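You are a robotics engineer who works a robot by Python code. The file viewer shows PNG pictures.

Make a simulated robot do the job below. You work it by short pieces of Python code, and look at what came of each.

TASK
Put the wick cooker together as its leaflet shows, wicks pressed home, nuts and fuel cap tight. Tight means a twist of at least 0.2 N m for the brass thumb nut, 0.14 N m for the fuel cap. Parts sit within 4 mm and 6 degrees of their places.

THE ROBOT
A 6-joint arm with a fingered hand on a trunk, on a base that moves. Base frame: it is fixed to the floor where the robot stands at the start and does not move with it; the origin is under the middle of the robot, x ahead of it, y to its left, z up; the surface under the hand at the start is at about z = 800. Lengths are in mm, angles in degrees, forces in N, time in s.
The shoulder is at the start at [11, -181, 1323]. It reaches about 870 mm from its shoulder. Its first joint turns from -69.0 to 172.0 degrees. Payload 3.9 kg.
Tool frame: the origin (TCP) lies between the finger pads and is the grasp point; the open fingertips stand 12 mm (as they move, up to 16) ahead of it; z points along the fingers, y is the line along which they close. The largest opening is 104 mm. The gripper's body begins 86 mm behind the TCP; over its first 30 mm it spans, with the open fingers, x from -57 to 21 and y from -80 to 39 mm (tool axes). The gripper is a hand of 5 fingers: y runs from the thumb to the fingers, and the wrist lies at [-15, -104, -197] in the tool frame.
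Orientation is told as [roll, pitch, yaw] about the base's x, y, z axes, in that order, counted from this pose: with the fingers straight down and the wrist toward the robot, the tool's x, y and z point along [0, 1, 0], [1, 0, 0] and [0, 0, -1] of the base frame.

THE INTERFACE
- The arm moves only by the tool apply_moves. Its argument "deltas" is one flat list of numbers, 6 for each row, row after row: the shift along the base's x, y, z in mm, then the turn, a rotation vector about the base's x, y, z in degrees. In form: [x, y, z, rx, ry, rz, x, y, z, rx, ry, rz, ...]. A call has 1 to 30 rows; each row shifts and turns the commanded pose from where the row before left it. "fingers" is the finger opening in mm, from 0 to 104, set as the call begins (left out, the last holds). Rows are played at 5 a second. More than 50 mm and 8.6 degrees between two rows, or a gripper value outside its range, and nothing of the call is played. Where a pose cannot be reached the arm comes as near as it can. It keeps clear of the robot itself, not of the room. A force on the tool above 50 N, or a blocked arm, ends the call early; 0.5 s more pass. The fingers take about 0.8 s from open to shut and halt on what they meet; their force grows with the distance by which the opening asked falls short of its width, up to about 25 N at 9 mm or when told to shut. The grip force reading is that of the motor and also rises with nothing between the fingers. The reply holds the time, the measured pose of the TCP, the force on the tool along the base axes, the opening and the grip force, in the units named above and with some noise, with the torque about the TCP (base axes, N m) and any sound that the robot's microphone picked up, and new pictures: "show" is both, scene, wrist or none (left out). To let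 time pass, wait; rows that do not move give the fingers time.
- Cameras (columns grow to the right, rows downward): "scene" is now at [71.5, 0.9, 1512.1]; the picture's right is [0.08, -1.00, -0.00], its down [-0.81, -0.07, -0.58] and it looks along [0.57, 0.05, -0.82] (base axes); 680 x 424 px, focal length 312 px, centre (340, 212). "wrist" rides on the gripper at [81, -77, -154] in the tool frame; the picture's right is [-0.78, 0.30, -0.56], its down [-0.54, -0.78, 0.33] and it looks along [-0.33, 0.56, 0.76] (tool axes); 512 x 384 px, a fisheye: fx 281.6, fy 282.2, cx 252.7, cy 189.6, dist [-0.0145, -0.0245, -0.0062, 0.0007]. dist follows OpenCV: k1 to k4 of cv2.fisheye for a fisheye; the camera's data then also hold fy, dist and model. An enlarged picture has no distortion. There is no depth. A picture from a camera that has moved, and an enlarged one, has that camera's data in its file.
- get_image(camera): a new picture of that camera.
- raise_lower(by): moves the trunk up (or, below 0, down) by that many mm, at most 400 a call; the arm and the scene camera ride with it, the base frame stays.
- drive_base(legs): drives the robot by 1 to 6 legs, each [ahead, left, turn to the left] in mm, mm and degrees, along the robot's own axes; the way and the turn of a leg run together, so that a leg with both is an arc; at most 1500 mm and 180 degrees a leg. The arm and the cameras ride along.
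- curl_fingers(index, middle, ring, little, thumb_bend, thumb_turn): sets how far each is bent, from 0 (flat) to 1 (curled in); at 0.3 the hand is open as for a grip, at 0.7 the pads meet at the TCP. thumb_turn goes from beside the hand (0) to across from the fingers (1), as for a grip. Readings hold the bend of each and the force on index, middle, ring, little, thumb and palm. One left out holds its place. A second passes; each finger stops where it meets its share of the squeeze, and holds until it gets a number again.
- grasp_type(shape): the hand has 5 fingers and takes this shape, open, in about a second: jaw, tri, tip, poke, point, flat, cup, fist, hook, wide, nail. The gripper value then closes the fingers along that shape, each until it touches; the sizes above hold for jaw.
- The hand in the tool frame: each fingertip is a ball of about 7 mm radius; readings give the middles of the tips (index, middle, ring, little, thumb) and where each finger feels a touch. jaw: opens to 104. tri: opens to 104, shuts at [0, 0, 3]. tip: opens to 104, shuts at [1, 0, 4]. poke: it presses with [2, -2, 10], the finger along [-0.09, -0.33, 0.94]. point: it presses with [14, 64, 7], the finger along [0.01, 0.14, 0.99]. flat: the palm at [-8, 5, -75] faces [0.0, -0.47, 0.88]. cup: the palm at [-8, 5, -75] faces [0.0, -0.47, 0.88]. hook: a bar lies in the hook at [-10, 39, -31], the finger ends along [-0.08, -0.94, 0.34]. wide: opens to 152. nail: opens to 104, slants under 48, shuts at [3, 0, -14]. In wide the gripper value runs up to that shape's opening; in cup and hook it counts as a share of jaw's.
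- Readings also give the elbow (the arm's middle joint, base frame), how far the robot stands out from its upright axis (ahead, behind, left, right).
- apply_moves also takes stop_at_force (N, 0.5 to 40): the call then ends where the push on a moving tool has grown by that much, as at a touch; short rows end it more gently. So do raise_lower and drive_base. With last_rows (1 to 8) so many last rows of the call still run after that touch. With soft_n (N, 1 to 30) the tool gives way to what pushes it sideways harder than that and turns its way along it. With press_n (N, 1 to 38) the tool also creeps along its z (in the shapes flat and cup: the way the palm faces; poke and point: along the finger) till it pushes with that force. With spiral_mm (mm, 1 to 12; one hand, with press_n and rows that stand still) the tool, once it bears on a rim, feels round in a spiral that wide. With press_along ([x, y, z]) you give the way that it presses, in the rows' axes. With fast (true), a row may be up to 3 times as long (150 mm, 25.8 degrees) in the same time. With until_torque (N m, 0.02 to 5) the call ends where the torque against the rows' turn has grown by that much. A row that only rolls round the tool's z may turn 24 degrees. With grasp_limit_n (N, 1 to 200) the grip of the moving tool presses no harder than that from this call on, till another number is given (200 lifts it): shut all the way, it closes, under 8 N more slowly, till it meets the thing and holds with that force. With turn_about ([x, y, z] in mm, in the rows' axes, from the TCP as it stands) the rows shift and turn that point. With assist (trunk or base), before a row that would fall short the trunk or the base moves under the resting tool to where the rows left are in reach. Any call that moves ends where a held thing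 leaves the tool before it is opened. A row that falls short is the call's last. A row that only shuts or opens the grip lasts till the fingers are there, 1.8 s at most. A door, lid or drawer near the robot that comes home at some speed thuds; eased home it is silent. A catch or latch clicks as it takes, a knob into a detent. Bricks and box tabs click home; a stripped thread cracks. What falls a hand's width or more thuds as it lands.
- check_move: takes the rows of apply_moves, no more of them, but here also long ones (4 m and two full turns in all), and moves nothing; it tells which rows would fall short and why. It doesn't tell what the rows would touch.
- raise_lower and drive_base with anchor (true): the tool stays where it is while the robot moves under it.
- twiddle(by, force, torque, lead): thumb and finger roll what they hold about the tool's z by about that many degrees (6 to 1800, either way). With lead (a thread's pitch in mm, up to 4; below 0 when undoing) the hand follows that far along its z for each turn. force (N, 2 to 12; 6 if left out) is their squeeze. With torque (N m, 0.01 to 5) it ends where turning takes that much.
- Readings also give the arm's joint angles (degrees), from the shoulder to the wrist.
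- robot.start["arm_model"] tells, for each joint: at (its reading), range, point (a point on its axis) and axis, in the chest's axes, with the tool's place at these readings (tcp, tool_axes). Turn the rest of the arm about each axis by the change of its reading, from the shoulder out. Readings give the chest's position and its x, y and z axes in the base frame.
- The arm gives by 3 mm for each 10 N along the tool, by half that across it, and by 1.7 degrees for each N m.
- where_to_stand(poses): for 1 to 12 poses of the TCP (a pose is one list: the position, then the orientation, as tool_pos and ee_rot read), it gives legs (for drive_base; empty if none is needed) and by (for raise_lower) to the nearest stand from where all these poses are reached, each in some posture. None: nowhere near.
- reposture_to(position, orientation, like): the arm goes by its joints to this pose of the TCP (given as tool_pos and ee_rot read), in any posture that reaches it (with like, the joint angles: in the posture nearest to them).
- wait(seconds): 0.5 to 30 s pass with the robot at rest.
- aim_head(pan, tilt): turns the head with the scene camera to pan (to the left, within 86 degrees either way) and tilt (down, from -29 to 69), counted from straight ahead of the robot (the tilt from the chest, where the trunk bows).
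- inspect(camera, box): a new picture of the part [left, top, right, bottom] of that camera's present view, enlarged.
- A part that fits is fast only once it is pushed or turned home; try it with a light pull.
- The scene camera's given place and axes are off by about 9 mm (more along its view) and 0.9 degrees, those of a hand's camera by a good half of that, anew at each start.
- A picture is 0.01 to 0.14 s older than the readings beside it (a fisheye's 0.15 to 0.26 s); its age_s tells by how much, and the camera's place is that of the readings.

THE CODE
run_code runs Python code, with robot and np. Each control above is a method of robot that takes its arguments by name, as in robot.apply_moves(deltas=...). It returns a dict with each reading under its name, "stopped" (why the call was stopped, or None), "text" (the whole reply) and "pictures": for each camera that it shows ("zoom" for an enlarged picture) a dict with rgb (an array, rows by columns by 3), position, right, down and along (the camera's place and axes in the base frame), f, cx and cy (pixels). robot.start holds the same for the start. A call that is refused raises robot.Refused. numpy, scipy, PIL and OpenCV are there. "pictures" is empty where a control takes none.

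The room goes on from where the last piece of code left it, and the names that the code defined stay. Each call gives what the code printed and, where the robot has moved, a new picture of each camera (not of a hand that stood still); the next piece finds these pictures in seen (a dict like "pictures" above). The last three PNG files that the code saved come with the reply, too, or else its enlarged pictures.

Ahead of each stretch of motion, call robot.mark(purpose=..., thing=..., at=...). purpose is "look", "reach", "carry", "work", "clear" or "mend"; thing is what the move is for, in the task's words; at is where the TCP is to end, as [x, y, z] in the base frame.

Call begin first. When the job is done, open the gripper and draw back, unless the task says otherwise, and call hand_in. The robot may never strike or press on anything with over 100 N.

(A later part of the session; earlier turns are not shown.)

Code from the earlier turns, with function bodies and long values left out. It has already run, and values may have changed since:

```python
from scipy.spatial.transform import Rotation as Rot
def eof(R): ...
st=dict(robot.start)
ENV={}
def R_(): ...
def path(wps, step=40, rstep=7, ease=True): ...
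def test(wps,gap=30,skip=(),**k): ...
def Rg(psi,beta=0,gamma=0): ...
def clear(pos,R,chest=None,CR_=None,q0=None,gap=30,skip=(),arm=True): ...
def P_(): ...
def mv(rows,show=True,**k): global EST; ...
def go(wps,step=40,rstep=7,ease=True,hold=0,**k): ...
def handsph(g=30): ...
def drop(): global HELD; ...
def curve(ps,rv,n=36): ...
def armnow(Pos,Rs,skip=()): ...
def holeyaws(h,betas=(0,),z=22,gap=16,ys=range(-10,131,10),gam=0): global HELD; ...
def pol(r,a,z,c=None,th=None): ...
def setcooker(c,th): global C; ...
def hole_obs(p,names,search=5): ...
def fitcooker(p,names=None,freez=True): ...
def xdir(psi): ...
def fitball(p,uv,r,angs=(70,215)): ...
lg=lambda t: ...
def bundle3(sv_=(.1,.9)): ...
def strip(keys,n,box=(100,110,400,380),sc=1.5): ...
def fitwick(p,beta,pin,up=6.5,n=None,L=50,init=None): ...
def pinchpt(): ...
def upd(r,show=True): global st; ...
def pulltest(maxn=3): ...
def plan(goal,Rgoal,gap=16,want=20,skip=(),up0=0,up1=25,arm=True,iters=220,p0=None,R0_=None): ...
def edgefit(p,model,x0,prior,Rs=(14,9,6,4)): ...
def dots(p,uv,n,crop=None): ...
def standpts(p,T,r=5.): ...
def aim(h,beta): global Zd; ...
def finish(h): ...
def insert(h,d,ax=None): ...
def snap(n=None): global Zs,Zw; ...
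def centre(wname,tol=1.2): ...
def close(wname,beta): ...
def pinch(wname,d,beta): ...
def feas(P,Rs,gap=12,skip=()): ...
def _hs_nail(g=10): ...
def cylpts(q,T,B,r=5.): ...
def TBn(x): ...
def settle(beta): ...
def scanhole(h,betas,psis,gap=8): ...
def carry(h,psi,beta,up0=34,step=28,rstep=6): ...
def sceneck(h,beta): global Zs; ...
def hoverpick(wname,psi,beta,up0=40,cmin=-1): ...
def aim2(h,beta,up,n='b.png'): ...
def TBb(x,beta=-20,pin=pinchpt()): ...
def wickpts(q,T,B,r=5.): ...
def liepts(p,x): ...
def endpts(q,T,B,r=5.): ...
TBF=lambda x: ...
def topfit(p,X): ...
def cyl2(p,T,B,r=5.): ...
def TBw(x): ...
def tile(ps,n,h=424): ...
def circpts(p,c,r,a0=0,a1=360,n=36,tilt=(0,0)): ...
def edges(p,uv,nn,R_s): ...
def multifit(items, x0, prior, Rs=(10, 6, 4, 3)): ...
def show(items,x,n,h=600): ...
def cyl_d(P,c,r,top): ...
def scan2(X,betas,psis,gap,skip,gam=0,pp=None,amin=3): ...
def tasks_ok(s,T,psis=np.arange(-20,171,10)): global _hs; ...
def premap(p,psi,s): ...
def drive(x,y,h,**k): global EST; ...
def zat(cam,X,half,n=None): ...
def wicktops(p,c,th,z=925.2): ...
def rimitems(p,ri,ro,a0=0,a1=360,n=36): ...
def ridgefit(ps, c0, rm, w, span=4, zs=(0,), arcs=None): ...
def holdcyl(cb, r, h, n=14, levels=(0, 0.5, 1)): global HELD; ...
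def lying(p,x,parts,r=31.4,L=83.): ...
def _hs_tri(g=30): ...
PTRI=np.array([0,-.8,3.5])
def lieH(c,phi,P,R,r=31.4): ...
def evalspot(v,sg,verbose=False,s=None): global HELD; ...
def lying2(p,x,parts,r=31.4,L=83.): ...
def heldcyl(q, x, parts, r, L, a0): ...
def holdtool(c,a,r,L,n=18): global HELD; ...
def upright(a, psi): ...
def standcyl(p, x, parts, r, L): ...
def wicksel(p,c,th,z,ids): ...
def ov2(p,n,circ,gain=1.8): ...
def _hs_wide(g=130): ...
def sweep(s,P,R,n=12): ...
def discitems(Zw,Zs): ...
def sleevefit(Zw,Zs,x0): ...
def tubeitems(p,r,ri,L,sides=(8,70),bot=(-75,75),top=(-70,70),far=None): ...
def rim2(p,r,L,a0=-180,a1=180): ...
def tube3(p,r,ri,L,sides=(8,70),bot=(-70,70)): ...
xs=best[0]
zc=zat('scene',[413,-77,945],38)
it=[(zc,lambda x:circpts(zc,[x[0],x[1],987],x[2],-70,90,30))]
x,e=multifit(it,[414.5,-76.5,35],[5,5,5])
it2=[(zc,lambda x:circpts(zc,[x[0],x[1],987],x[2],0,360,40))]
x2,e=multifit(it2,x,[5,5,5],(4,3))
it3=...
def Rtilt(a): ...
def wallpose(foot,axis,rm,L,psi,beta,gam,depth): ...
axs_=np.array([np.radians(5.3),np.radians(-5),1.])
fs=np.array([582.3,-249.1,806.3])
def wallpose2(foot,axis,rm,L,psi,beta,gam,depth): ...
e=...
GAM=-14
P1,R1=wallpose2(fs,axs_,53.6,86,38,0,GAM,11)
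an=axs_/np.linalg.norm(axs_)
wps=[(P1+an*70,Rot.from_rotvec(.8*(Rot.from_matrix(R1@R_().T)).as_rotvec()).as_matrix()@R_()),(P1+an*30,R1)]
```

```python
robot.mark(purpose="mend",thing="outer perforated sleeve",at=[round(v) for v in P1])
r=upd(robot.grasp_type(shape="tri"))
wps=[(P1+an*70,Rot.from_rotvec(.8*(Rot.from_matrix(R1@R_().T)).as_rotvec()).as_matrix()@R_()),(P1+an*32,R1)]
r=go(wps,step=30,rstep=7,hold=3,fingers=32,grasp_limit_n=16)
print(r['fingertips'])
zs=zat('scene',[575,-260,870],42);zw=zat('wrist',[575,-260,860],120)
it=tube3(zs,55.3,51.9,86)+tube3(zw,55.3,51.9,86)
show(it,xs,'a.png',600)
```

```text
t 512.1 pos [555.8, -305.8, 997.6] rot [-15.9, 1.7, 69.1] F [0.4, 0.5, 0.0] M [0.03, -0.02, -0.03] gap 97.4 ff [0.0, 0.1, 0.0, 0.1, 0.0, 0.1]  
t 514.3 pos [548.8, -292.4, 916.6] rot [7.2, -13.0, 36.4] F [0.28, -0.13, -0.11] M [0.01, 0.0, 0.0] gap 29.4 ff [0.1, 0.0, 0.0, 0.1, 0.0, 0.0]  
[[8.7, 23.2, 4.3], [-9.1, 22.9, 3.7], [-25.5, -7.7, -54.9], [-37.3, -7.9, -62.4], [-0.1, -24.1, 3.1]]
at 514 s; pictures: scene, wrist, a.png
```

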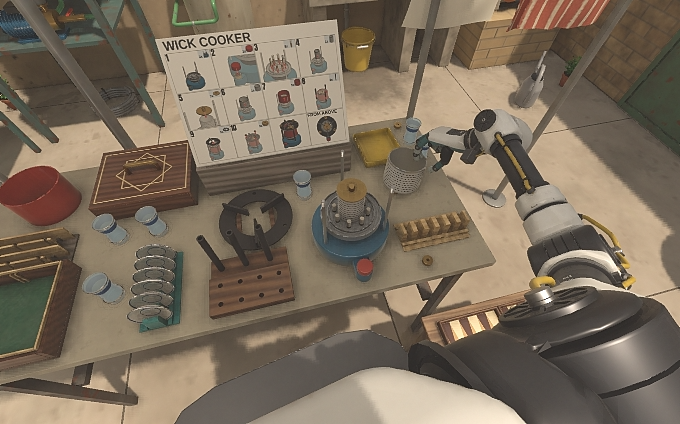

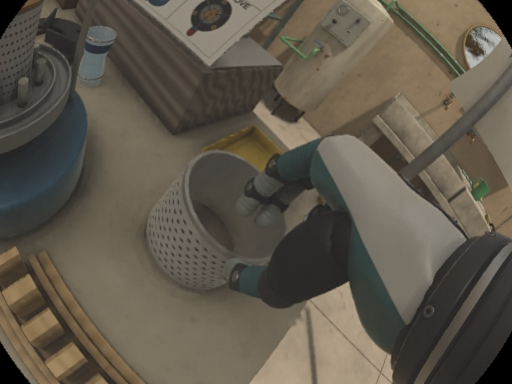

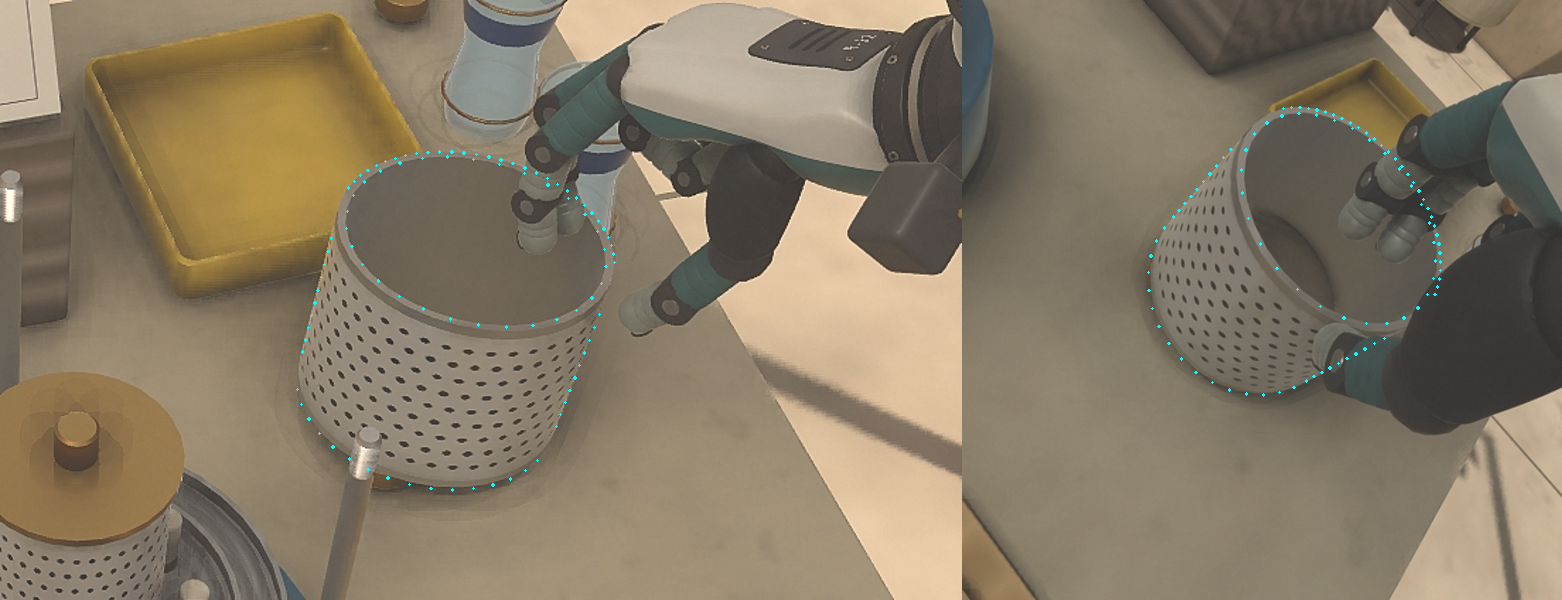

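```python
P1,R1=wallpose2(fs,axs_,53.6,86,38,0,GAM,12)
r=go([(P1,R1)],step=14,hold=1,fingers=22,stop_at_force=None) if False else go([(P1,R1)],step=14,hold=1,fingers=22)
r=mv(np.zeros((5,6)),fingers=0,grasp_limit_n=16)
print(r.get('touch'),r['fingertips'],r['finger forces'])
if r['finger_gap']<8 and r['finger forces'][4]>5:
    r=mv([[0,0,5,0,0,0],[0,0,8,0,0,0],[0,0,8,0,0,0],[0]*6,[0]*6,[0]*6])
    print(r.get('touch'),r['fingertips'],r['finger forces'])
zs=zat('scene',[575,-260,885],42);zw=zat('wrist',[575,-260,880],120)
it=tube3(zs,55.3,51.9,86)+tube3(zw,55.3,51.9,86)
show(it,xs+[0,0,20,0,0],'a.png',600)
```

```text
t 515.5 pos [548.5, -289.4, 882.9] rot [7.2, -13.0, 36.4] F [-0.7, 0.6, 0.3] M [-0.02, 0.0, -0.01] gap 22.6 ff [0.0, 0.1, 0.1, 0.0, 0.1, 0.1]  
t 517.5 pos [548.5, -289.3, 882.7] rot [7.2, -12.9, 36.4] F [-0.1, 0.16, 0.09] M [-0.01, 0.03, 0.02] gap 0.4 ff [6.2, 6.8, 0.0, 0.1, 14.0, 0.0]  
[[10.6, 2.2, 2.4], [-9.1, 2.8, 1.8], None, None, [0.8, -0.6, 3.7]] [[7.2, 7.2, 3.6], [-9.1, 8.2, 4.4], [-24.4, -7.6, -63.1], [-35.9, -8.3, -67.8], [-0.6, -4.9, 2.2]] [6.2, 6.8, 0.0, 0.1, 14.0, 0.0]
t 518.8 pos [547.7, -289.3, 904.6] rot [7.2, -12.8, 36.3] F [0.3, -0.28, -1.23] M [-0.06, 0.07, 0.04] gap 0.0 ff [7.3, 7.0, 0.0, 0.0, 14.8, 0.0]  
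[[10.0, 3.2, 1.7], [-7.9, 3.1, 2.1], None, None, [1.0, -0.6, 4.3]] [[7.2, 7.2, 3.6], [-6.3, 6.9, 4.8], [-25.5, -5.6, -64.9], [-36.6, -6.3, -69.6], [1.0, -5.1, 2.6]] [7.3, 7.0, 0.0, 0.0, 14.8, 0.0]
at 519 s; pictures: scene, wrist, a.png
```

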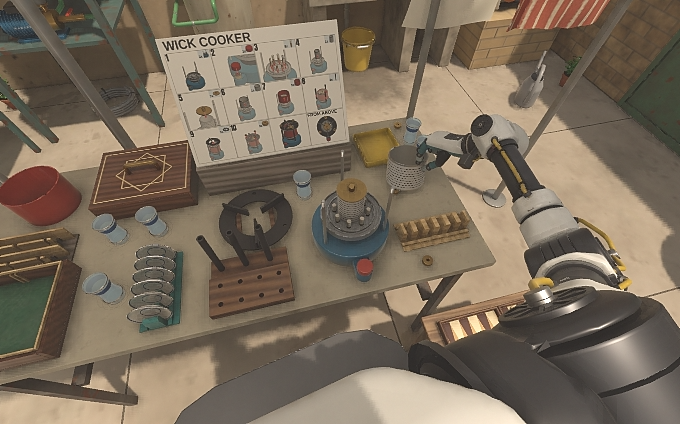

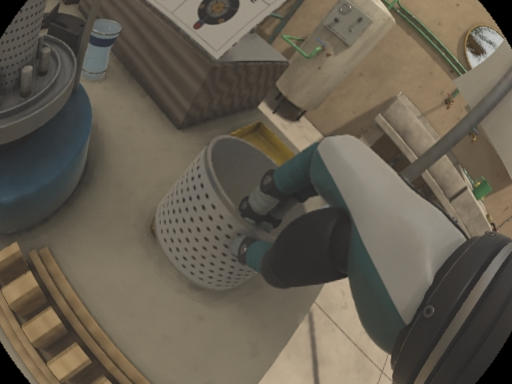

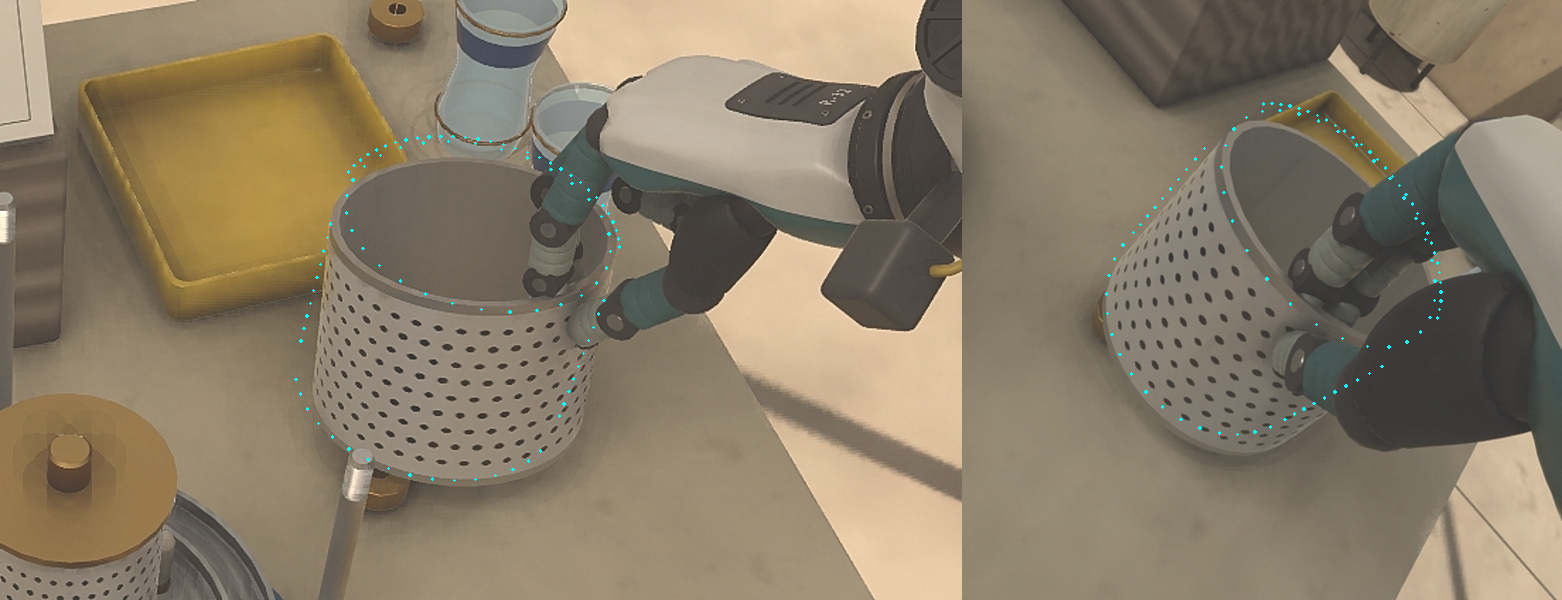

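```python
def tube4(p,r,ri,L,sides=((1,8,70),(-1,8,70)),bot=(-70,70),arcs=((-70,70),)):
    out=[(p,lambda x:standcyl(p,x,[('side',s,a,b) for s,a,b in sides]+([('arc',0,*bot)] if bot else []),r,L))]
    if arcs: out.append((p,lambda x:standcyl(p,x,[('arc',L,*a) for a in arcs],ri,L)))
    return out
it=tube4(zs,55.3,51.9,86,sides=((1,8,75),(-1,8,50)),arcs=((-20,90),(90,185)))+tube4(zw,55.3,51.9,86,sides=((1,8,75),(-1,4,25)),bot=(-65,65),arcs=((5,90),(90,160)))
best=None
for x0 in ([575,-258,822,8,3],[573,-258,822,10,0],[578,-258,820,5,3]):
    x,e=multifit(it,x0,[10,10,10,10,10],(16,10,6,4,3));print(x.round(1),e)
    if best is None or e<best[1]: best=(x,e)
xh=best[0];show(it,xh,'a.png',600)
def toolpose(x):
    a=np.array([np.radians(x[3]),np.radians(x[4]),1.]);a/=np.linalg.norm(a);return R_().T@(x[:3]-P_()),R_().T@a
FT,AT=toolpose(xh);print(FT.round(1),(AT*57.3).round(1), (FT+86*AT).round(1))
```

```text
[ 582.  -258.   820.5    7.2    2.2] 1.0487495260709037
[ 578.8 -257.2  821.6   11.6    0.9] 0.7040581194755429
[ 581.9 -257.9  820.6    7.1    2. ] 1.094655684990419
[-3.9 24.5 90.7] [  0.6  21.9 -53. ] [-3.  57.3 11.3]
at 519 s; pictures: a.png
```

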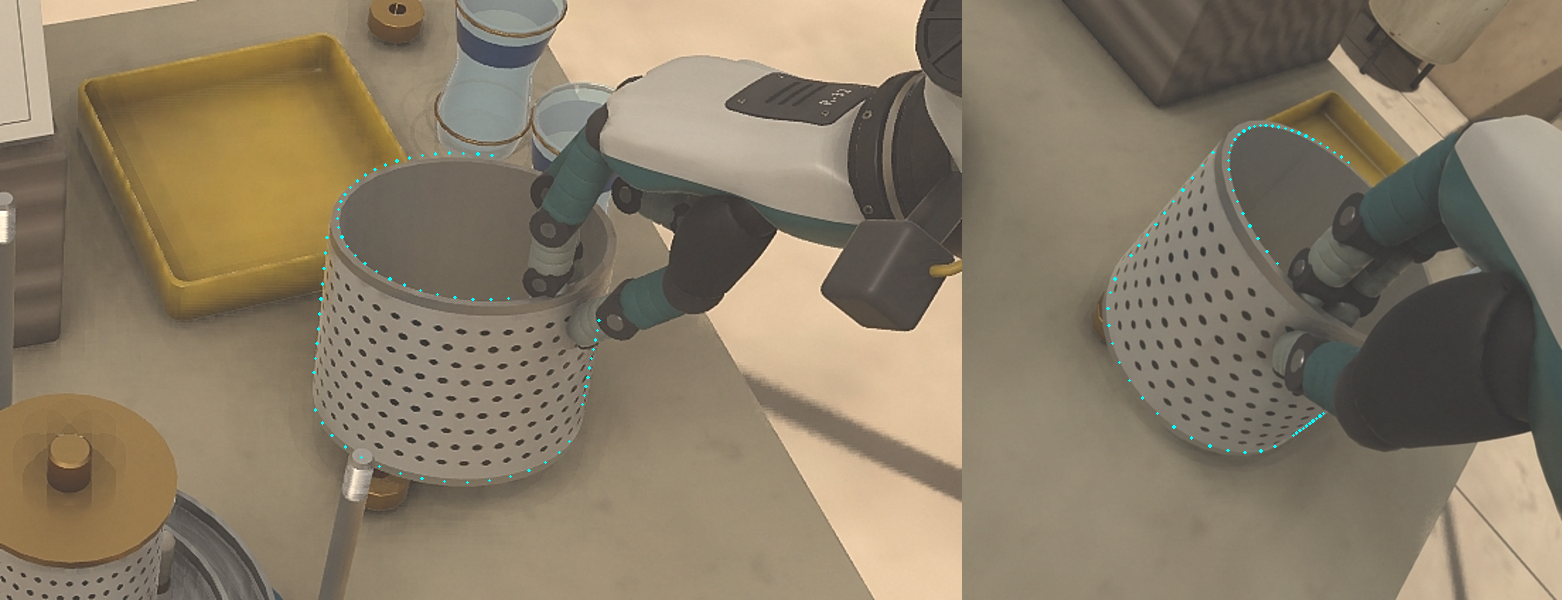

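```python
ENV.pop('outer',None)
def Rup(a,psi):
    # tool orientation with the tool vector a straight up and the tool's y toward azimuth psi
    a=np.array(a)/np.linalg.norm(a);y=np.array([0,1.,0]);y=y-a*(y@a);y/=np.linalg.norm(y);A=np.c_[y,np.cross(a,y),a]
    c,s=np.cos(np.radians(psi)),np.sin(np.radians(psi));B=np.c_[[c,s,0],[-s,c,0],[0,0,1]];return B@A.T
def swung(FT,AT,deg,piv=np.array([0,1.,3.])):
    Q=Rot.from_euler('x',deg,degrees=True).as_matrix();return piv+Q@(FT-piv),Q@AT
for dg in (0,5):
    F2,A2=swung(FT,AT,dg);print(dg,(A2*57.3).round(1))
    for psi in (20,30,85,90,95,100,105):
        Rr=Rup(A2,psi);P=np.array([412.7,-77.4,900])-Rr@F2;drop()
        c2,q2,e2=clear(P,Rr,gap=2);c3,q3,e3=clear(P+[0,0,140],Rr,gap=2)
        print(psi,P.round(),c2,q2.round(),round(e2,1),'|',q3.round(),round(e3,1))
```

```text
0 [  0.6  21.9 -53. ]
20 [358. -94. 975.] [(2, 'inner', 'hand13'), (15, 'rodR', 'hand30'), (25, 'knob', 'hand15')] [-19.   8.   0. 136.   4. -57.   5.] 0.0 | [-35.  92.   0. 144.  -6. -57.  95.] 45.9
30 [ 362. -104.  975.] [(2, 'inner', 'hand13'), (3, 'rodR', 'hand30'), (25, 'knob', 'hand15')] [-22.  26.   0. 135.  18. -50.  10.] 0.0 | [-20.  65.   0. 144.  16. -56.  51.] 47.6
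85 [ 405. -134.  975.] [(1, 'inner', 'hand13'), (4, 'rodR', 'hand38'), (24, 'knob', 'hand15')] [  4.  53.   0. 102. 105. -69. -62.] 0.0 | [ 10.  71.   0. 111. 120. -64. -50.] 0.0
90 [ 410. -135.  975.] [(1, 'inner', 'hand13'), (12, 'rodR', 'hand38'), (23, 'knob', 'hand15')] [  9.  49.   0.  97. 104. -78. -66.] 0.0 | [ 16.  64.   0. 107. 117. -76. -52.] 0.0
95 [ 415. -135.  975.] [(1, 'inner', 'hand13'), (19, 'rodR', 'hand38'), (23, 'knob', 'hand15')] [ 14.  46.   0.  92. 103. -86. -69.] 0.0 | [ 22.  58.   0. 102. 115. -86. -53.] 0.0
100 [ 420. -134.  975.] [(1, 'inner', 'hand13'), (23, 'knob', 'hand15'), (26, 'rodR', 'hand37')] [ 19.  43.   0.  87. 101. -94. -72.] 0.0 | [ 27.  53.   0.  97. 113. -95. -56.] 0.0
105 [ 425. -133.  975.] [(1, 'inner', 'hand13'), (23, 'knob', 'hand15'), (30, 'rodR', 'hand8')] [  24.   39.    0.   82.   99. -101.  -76.] 0.0 | [  32.   48.    0.   92.  111. -103.  -58.] 0.0
5 [  0.6  26.4 -50.8]
20 [358. -94. 974.] [(4, 'inner', 'hand13'), (16, 'rodR', 'hand30'), (28, 'knob', 'hand14')] [-23.   8.   0. 135.   3. -48.   5.] 0.0 | [-39.  91.   0. 144. -17. -57.  99.] 32.9
30 [ 362. -104.  974.] [(3, 'rodR', 'hand30'), (4, 'inner', 'hand13'), (28, 'knob', 'hand14')] [-26.  26.   0. 134.  16. -40.  10.] 0.0 | [-25.  63.   0. 144.   7. -50.  54.] 40.4
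85 [ 405. -134.  974.] [(4, 'inner', 'hand13'), (5, 'rodR', 'hand38'), (27, 'knob', 'hand14')] [  3.  54.   0.  99. 112. -68. -68.] 0.0 | [  7.  74.   0. 109. 128. -60. -58.] 0.0
90 [ 410. -135.  974.] [(3, 'inner', 'hand13'), (12, 'rodR', 'hand38'), (27, 'knob', 'hand14')] [  9.  50.   0.  93. 111. -77. -70.] 0.0 | [ 14.  66.   0. 104. 123. -72. -57.] 0.0
95 [ 415. -135.  974.] [(3, 'inner', 'hand12'), (19, 'rodR', 'hand38'), (27, 'knob', 'hand14')] [ 14.  46.   0.  88. 109. -85. -73.] 0.0 | [ 20.  59.   0.  99. 120. -83. -58.] 0.0
100 [ 420. -135.  974.] [(3, 'inner', 'hand12'), (24, 'rodR', 'hand8'), (26, 'knob', 'hand14')] [ 19.  43.   0.  83. 106. -94. -76.] 0.0 | [ 26.  54.   0.  94. 118. -92. -59.] 0.0
105 [ 425. -134.  974.] [(3, 'inner', 'hand12'), (26, 'knob', 'hand14'), (28, 'rodR', 'hand8')] [  25.   40.    0.   77.  103. -101.  -79.] 0.0 | [  31.   49.    0.   89.  115. -101.  -61.] 0.0
at 519 s; pictures: none, as the robot has not moved
```

```python
F2,A2=swung(FT,AT,2);holdtool(F2+43*A2,A2,55.3,86)
def hp(foot,psi,F=None,A=None):
    F=F2 if F is None else F;A=A2 if A is None else A
    Rr=Rup(A,psi);return (np.array(foot,float)-Rr@F,Rr)
wps=[hp([580,-258,870],40),hp([555,-240,985],55),hp([480,-165,1050],80),hp([420,-88,1048],96),hp([412.7,-77.4,1018],97)]
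print([w[0].round() for w in wps])
ok,cl=test(wps,gap=2,step=24,rstep=5)
rows,poses=path(wps,24,5)
q=st['joint angles']
for pp,RR in poses:
    c,q,e=clear(pp,RR,gap=2,q0=q);print(pp.round(),c[0],q.round(),round(e,1))
```

```text
[array([ 534., -293.,  944.]), array([ 520., -285., 1059.]), array([ 467., -221., 1124.]), array([ 423., -145., 1122.]), array([ 417., -135., 1092.])]
19 rows; every row is in reach ; clear [(15, 'nut2', 'hand72'), (25, 'rodR', 'hand76'), (26, 'rodB', 'hand64'), (26, 'rodL', 'hand70')] q [ 22.  55.   0.  98. 115. -88. -58.]
[ 546. -290.  909.] (15, 'nut2', 'hand72') [ 14.  48.   0.  73.  84. -53. -42.] 0.0
[ 542. -291.  919.] (28, 'nut2', 'hand72') [  8.  52.   0.  77.  90. -46. -45.] 0.0
[ 537. -293.  935.] (38, 'glass4', 'hand65') [  3.  56.   0.  82.  98. -39. -49.] 0.0
[ 532. -293.  958.] (43, 'glass4', 'hand65') [  1.  61.   0.  85. 104. -38. -50.] 0.0
[ 529. -292.  982.] (56, 'glass4', 'hand65') [  0.  65.   0.  86. 108. -39. -51.] 0.0
[ 527. -291. 1005.] (73, 'glass4', 'hand64') [  1.  68.   0.  86. 113. -41. -52.] 0.0
[ 525. -289. 1029.] (94, 'glass4', 'hand64') [  3.  70.   0.  86. 116. -45. -54.] 0.0
[ 521. -286. 1052.] (115, 'leaf', 'hand69') [  5.  72.   0.  86. 119. -50. -56.] 0.0
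[ 515. -281. 1074.] (116, 'leaf', 'hand68') [  9.  72.   0.  85. 121. -57. -58.] 0.0
[ 505. -271. 1091.] (102, 'inner', 'hand72') [ 12.  73.   0.  85. 122. -62. -59.] 0.0
[ 495. -258. 1106.] (84, 'rodR', 'hand73') [ 14.  72.   0.  86. 122. -67. -59.] 0.0
[ 483. -243. 1117.] (66, 'rodR', 'hand73') [ 17.  71.   0.  87. 122. -71. -59.] 0.0
[ 472. -227. 1124.] (51, 'rodR', 'hand73') [ 19.  69.   0.  89. 122. -76. -59.] 0.0
[ 460. -209. 1124.] (38, 'rodR', 'hand74') [ 21.  67.   0.  90. 121. -80. -59.] 0.0
[ 447. -189. 1124.] (28, 'rodR', 'hand74') [ 22.  64.   0.  92. 120. -83. -58.] 0.0
[ 436. -168. 1124.] (26, 'rodR', 'hand75') [ 24.  61.   0.  95. 118. -86. -57.] 0.0
[ 424. -147. 1123.] (30, 'rodR', 'hand76') [ 25.  58.   0.  97. 117. -89. -56.] 0.0
[ 418. -137. 1104.] (25, 'rodR', 'hand76') [ 23.  56.   0.  98. 115. -88. -57.] 0.0
[ 417. -135. 1092.] (26, 'rodB', 'hand64') [ 22.  55.   0.  98. 115. -88. -58.] 0.0
at 519 s; pictures: scene, wrist
```

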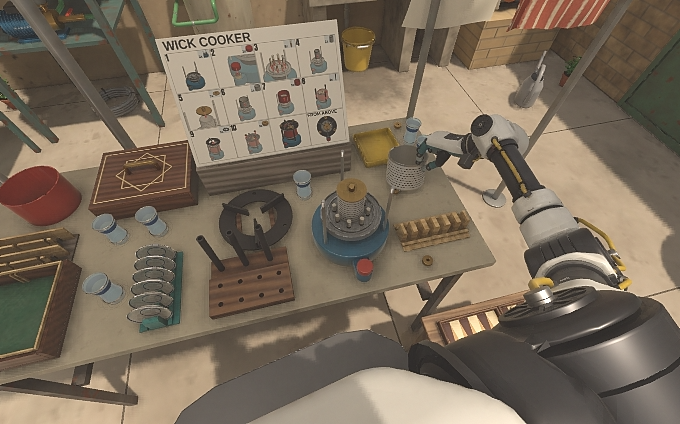

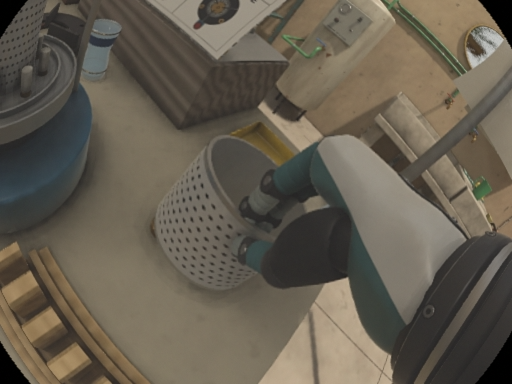

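```python
robot.mark(purpose="carry",thing="outer perforated sleeve",at=[417,-135,975])
r=go([hp([580,-258,855],42)],step=16,rstep=3.5,hold=3,grasp_limit_n=19)
print(r.get('touch'),r['fingertips'],r['finger forces'])
def fitheld(r_,ri,L,wh=125,sh=45,scene=True,Rs=(12,8,5,3),sarc=((-20,90),(90,185)),ssides=((1,8,75),(-1,8,50)),pr=(8,8,8,8,8)):
    global zs,zw,it
    c=P_()+R_()@FT;a=R_()@AT;x0=np.r_[c,np.degrees(a[0]/a[2]),np.degrees(a[1]/a[2])]
    zs=zat('scene',c+a*L*.5,sh);zw=zat('wrist',c+a*L*.5,wh)
    it=(tube4(zs,r_,ri,L,sides=ssides,arcs=sarc) if scene else [])+tube4(zw,r_,ri,L,sides=((1,8,75),(-1,4,25)),bot=(-65,65),arcs=((5,90),(90,160)))
    res=[multifit(it,x0+d,pr,Rs) for d in ([0,0,0,0,0],np.r_[-3*R_()[:2,1],0,3*R_()[:2,1]],np.r_[3*R_()[:2,1],0,-3*R_()[:2,1]])]
    x,e=min(res,key=lambda t:t[1]);show(it,x,'a.png',600);F,A=toolpose(x)
    print('fit',x.round(1),round(e,2),'tool',F.round(1),(A*57.3).round(1),(F+L*A).round(1));return x
xh=fitheld(55.3,51.9,86)
```

```text
t 520.5 pos [536.0, -294.6, 929.8] rot [0.8, -24.4, 42.0] F [-0.19, -0.09, -1.19] M [-0.01, 0.07, 0.0] gap 0.8 ff [9.9, 9.0, 0.0, 0.1, 18.8, 0.0]  
[[11.0, 3.1, 1.8], [-9.1, 2.4, 2.7], None, None, [2.2, -0.4, 3.1]] [[8.7, 7.0, 4.2], [-8.2, 7.1, 3.8], [-25.5, -4.1, -66.1], [-36.6, -6.3, -69.6], [1.0, -5.1, 2.6]] [9.9, 9.0, 0.0, 0.1, 18.8, 0.0]
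fit [ 582.6 -260.2  859.1   -2.1    1.5] 0.96 tool [-7.2 23.4 88. ] [  3.2  23.2 -52.3] [-2.4 58.2  9.5]
at 521 s; pictures: scene, wrist, a.png
```

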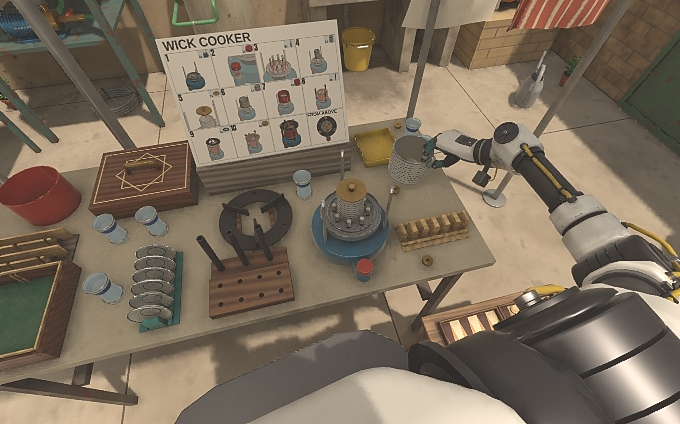

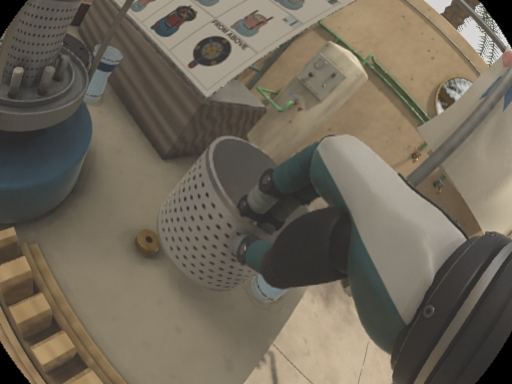

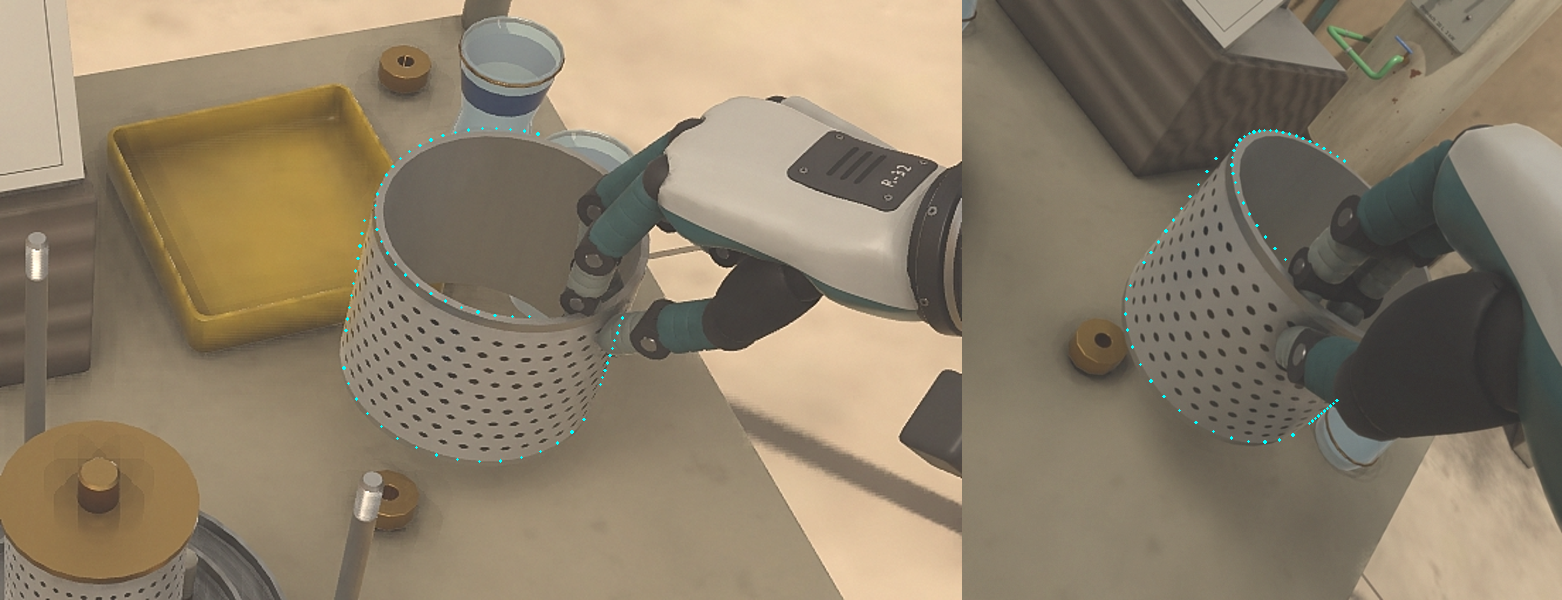

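```python
def tube5(p,r,ri,L,sides,bot,near,far):
    out=[(p,lambda x:standcyl(p,x,[('side',s,a,b) for s,a,b in sides]+[('arc',0,*b) for b in bot]+[('arc',L,*a) for a in far],r,L))]
    if near: out.append((p,lambda x:standcyl(p,x,[('arc',L,*a) for a in near],ri,L)))
    return out
def fitheld(r_,ri,L,wh=125,sh=45,scene=True,Rs=(10,6,4,3),S=(((1,8,75),(-1,8,50)),((-70,70),),((-15,75),(75,170)),((110,185),)),W=(((1,8,75),(-1,4,25)),((-65,65),),((5,80),(80,150)),((115,160),)),pr=(8,8,8,8,8),new=True):
    global zs,zw,it
    c=P_()+R_()@FT;a=R_()@AT;x0=np.r_[c,np.degrees(a[0]/a[2]),np.degrees(a[1]/a[2])]
    if new: zs=zat('scene',c+a*L*.5,sh);zw=zat('wrist',c+a*L*.5,wh)
    it=(tube5(zs,r_,ri,L,*S) if scene else [])+tube5(zw,r_,ri,L,*W)
    res=[multifit(it,x0+d,pr,Rs) for d in ([0,0,0,0,0],np.r_[-3*R_()[:2,1],0,3*R_()[:2,1]],np.r_[3*R_()[:2,1],0,-3*R_()[:2,1]])]
    x,e=min(res,key=lambda t:t[1]);show(it,x,'a.png',600);F,A=toolpose(x)
    print('fit',x.round(1),round(e,2),'tool',F.round(1),(A*57.3).round(1),(F+L*A).round(1));return x
xh=fitheld(55.3,51.9,86,new=False)
FT,AT=toolpose(xh);F2,A2=FT,AT;holdtool(F2+43*A2,A2,55.3,86)
wps=[hp([560,-243,980],56),hp([480,-165,1050],80),hp([420,-88,1048],96),hp([412.7,-77.4,1016],97)]
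ok,cl=test(wps,gap=2,step=24,rstep=5)
if ok and cl>18 and abs(AT[1]*57.3-23)<4:
    r=go(wps,step=24,rstep=5,hold=3)
    print(r.get('touch'),r['finger forces'])
    if not r['stopped']: xh=fitheld(55.3,51.9,86,sh=55)
```

```text
fit [ 581.  -258.3  856.    -0.4   -2.1] 0.64 tool [-4.8 22.3 90.8] [ -0.5  22.1 -52.9] [-5.5 55.5 11.5]
17 rows; every row is in reach ; clear [(25, 'rodR', 'hand76'), (26, 'rodB', 'hand64'), (26, 'rodL', 'hand70'), (27, 'rodR', 'hand75')] q [ 20.  56.   0. 101. 113. -86. -57.]
t 525.4 pos [415.1, -134.0, 1091.3] rot [-0.5, -22.8, 96.9] F [-0.15, -0.19, -1.53] M [-0.06, -0.01, -0.01] gap 0.7 ff [9.1, 8.3, 0.1, 0.0, 17.3, 0.0]  
[[9.9, 3.2, 2.3], [-9.6, 2.8, 2.5], None, None, [0.4, -0.6, 4.2]] [9.1, 8.3, 0.1, 0.0, 17.3, 0.0]
fit [ 411.7  -77.5 1016.1   -0.9   -0.3] 0.46 tool [-3.2 22.6 91. ] [  0.4  22.  -52.9] [-2.5 55.6 11.6]
at 525 s; pictures: scene, wrist, a.png
```

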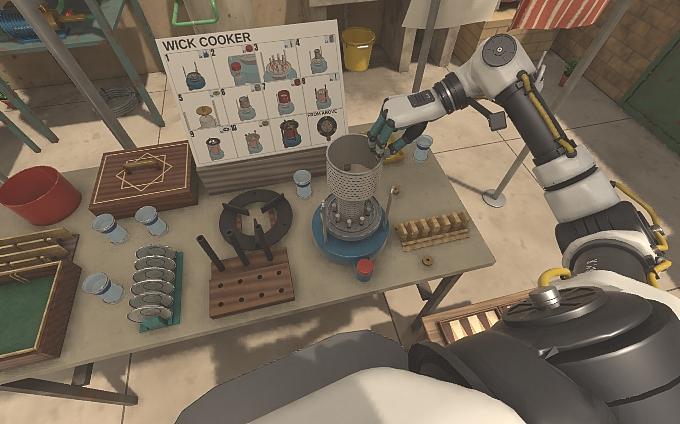

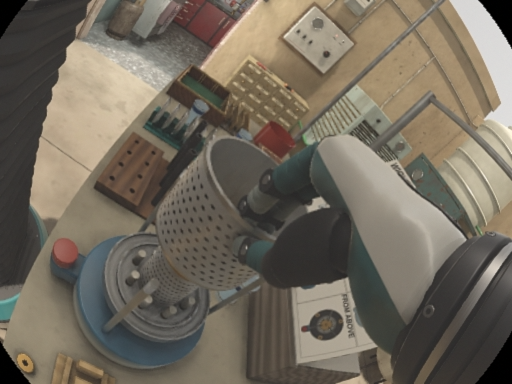

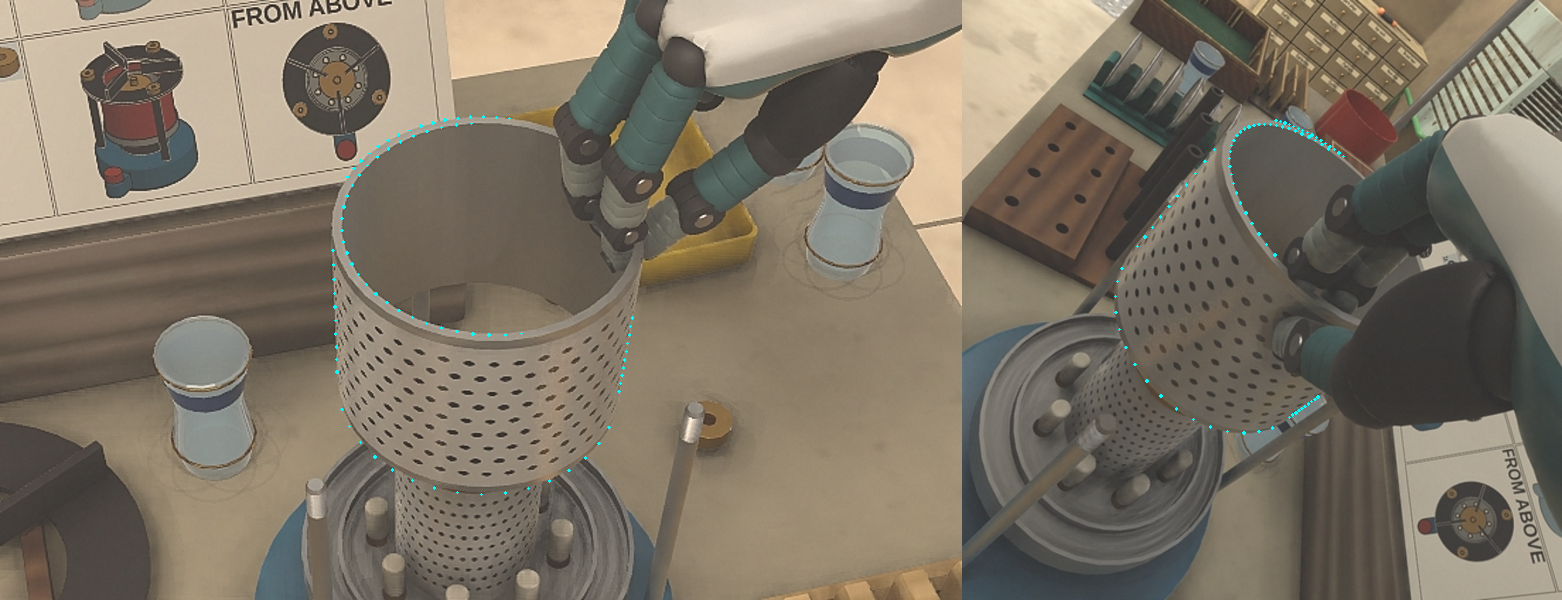

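```python
FT,AT=toolpose(xh);F2,A2=FT,AT
r=go([hp([412.7,-77.4,934],97)],step=18,rstep=3,hold=3,stop_at_force=None) if False else go([hp([412.7,-77.4,934],97)],step=18,rstep=3,hold=3)
print(r.get('touch'),r['finger forces'])
xh=fitheld(55.3,51.9,86,sh=50)
ring=[(p,(lambda p:lambda x:circpts(p,[x[0],x[1],904],59.3,*a,24))(p)) for p,a in ((zs,(120,260)),(zw,(170,300)))]
def ringitems(p,a0,a1): return [(p,lambda x:circpts(p,[x[0],x[1],906+x[2]],74.5,a0,a1,24))]
it2=ringitems(zs,110,270)+ringitems(zw,170,310)
xr,e=multifit(it2,[412.7,-77.4,0],[5,5,1],(5,3));print(xr,e)
print(multifit(it2[:1],[412.7,-77.4,0],[5,5,.1],(5,3)),multifit(it2[1:],[412.7,-77.4,0],[5,5,.1],(5,3)))
show(it2,xr,'b.png',600)
```

```text
t 527.3 pos [416.8, -132.5, 1008.2] rot [0.1, -22.4, 97.3] F [0.16, -0.49, -1.0] M [-0.05, -0.02, 0.04] gap 0.0 ff [8.4, 8.3, 0.1, 0.0, 17.0, 0.0]  
[[9.1, 2.5, 1.9], [-10.1, 3.3, 1.8], None, None, [0.6, -0.1, 4.4]] [8.4, 8.3, 0.1, 0.0, 17.0, 0.0]
fit [415.1 -78.7 932.7  -0.9   1.5] 0.46 tool [-5.2 20.8 90.8] [  0.8  23.3 -52.4] [-4.  55.7 12.2]
[413.7 -77.5  -0.4] 0.23774902249742597
(array([413.6, -77.3,  -0. ]), np.float64(0.1836701409923896)) (array([413.5, -77.7,   0. ]), np.float64(0.3539407604061945))
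at 527 s; pictures: scene, wrist, a.png, b.png
```

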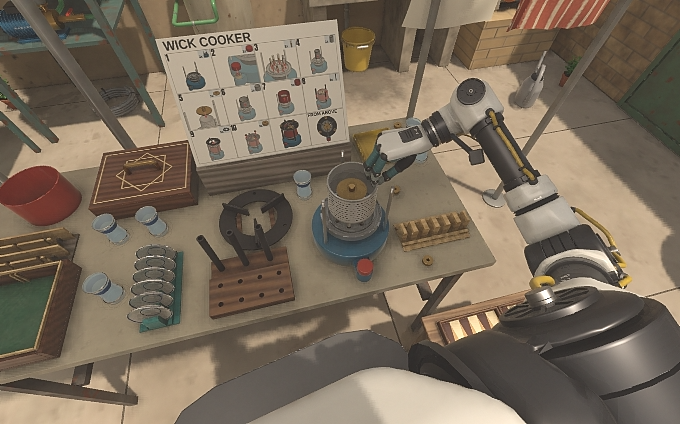

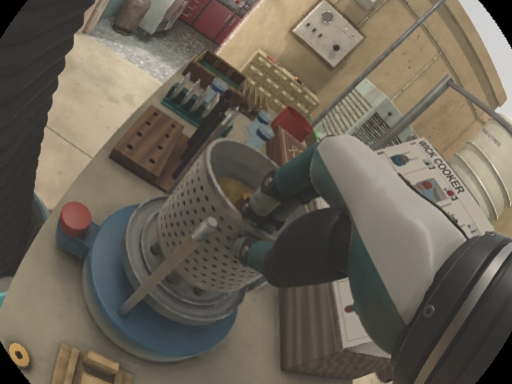

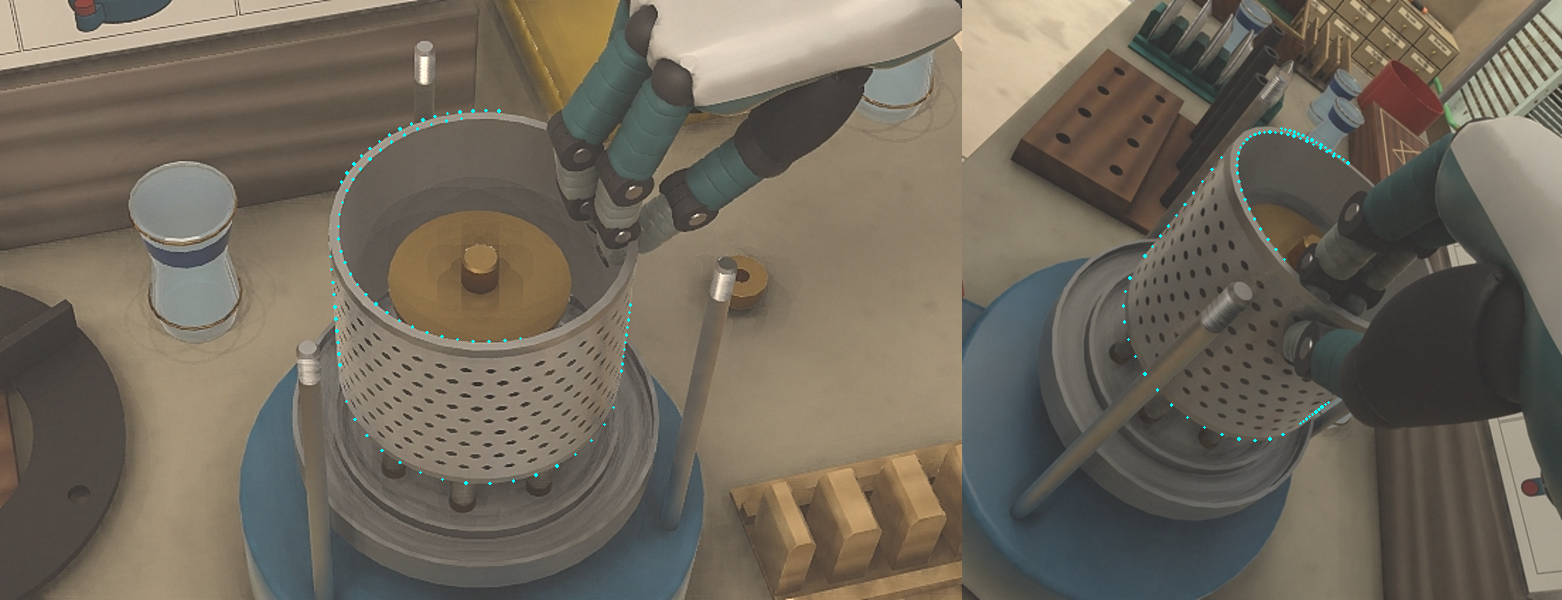

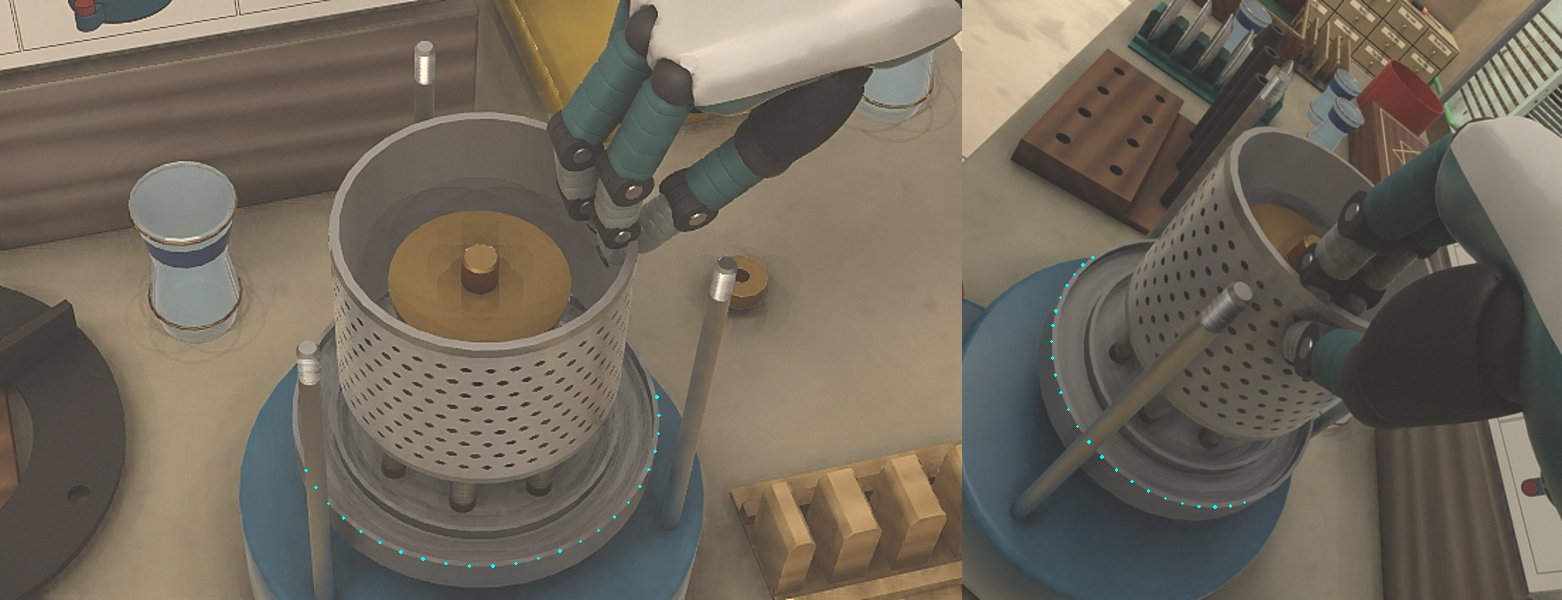

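```python
FT,AT=toolpose(xh);F2,A2=FT,AT
r=go([hp([413.6,-77.3,909],97)],step=8,rstep=2,hold=3)
zs=zat('scene',[400,-77,915],40);zw=zat('wrist',[405,-100,910],90)
itf=[(zs,lambda x:circpts(zs,x[:3],55.3,115,260,30)),(zw,lambda x:circpts(zw,x[:3],55.3,185,315,30))]
c=P_()+R_()@FT
xf,e=multifit(itf,c,[4,4,4],(5,3,2));print('foot',c.round(1),xf.round(1),e)
it2=ringitems(zs,110,270)+ringitems(zw,170,310)
xr,e=multifit(it2,[413.6,-77.5,0],[5,5,1],(5,3));print(xr,e)
show(itf,xf,'a.png',700);tile([zs,zw],'b.png',700)
```

```text
t 529.0 pos [417.0, -132.7, 982.5] rot [1.1, -24.2, 96.9] F [0.08, 0.22, -1.1] M [-0.05, 0.01, 0.03] gap 0.3 ff [10.5, 9.1, 0.0, 0.0, 18.4, 0.0]  
foot [413.5 -76.8 908.8] [415.3 -75.5 909.8] 0.4971620340475945
[413.1 -77.4   0.1] 0.45953015544714015
at 529 s; pictures: scene, wrist, a.png, b.png
```

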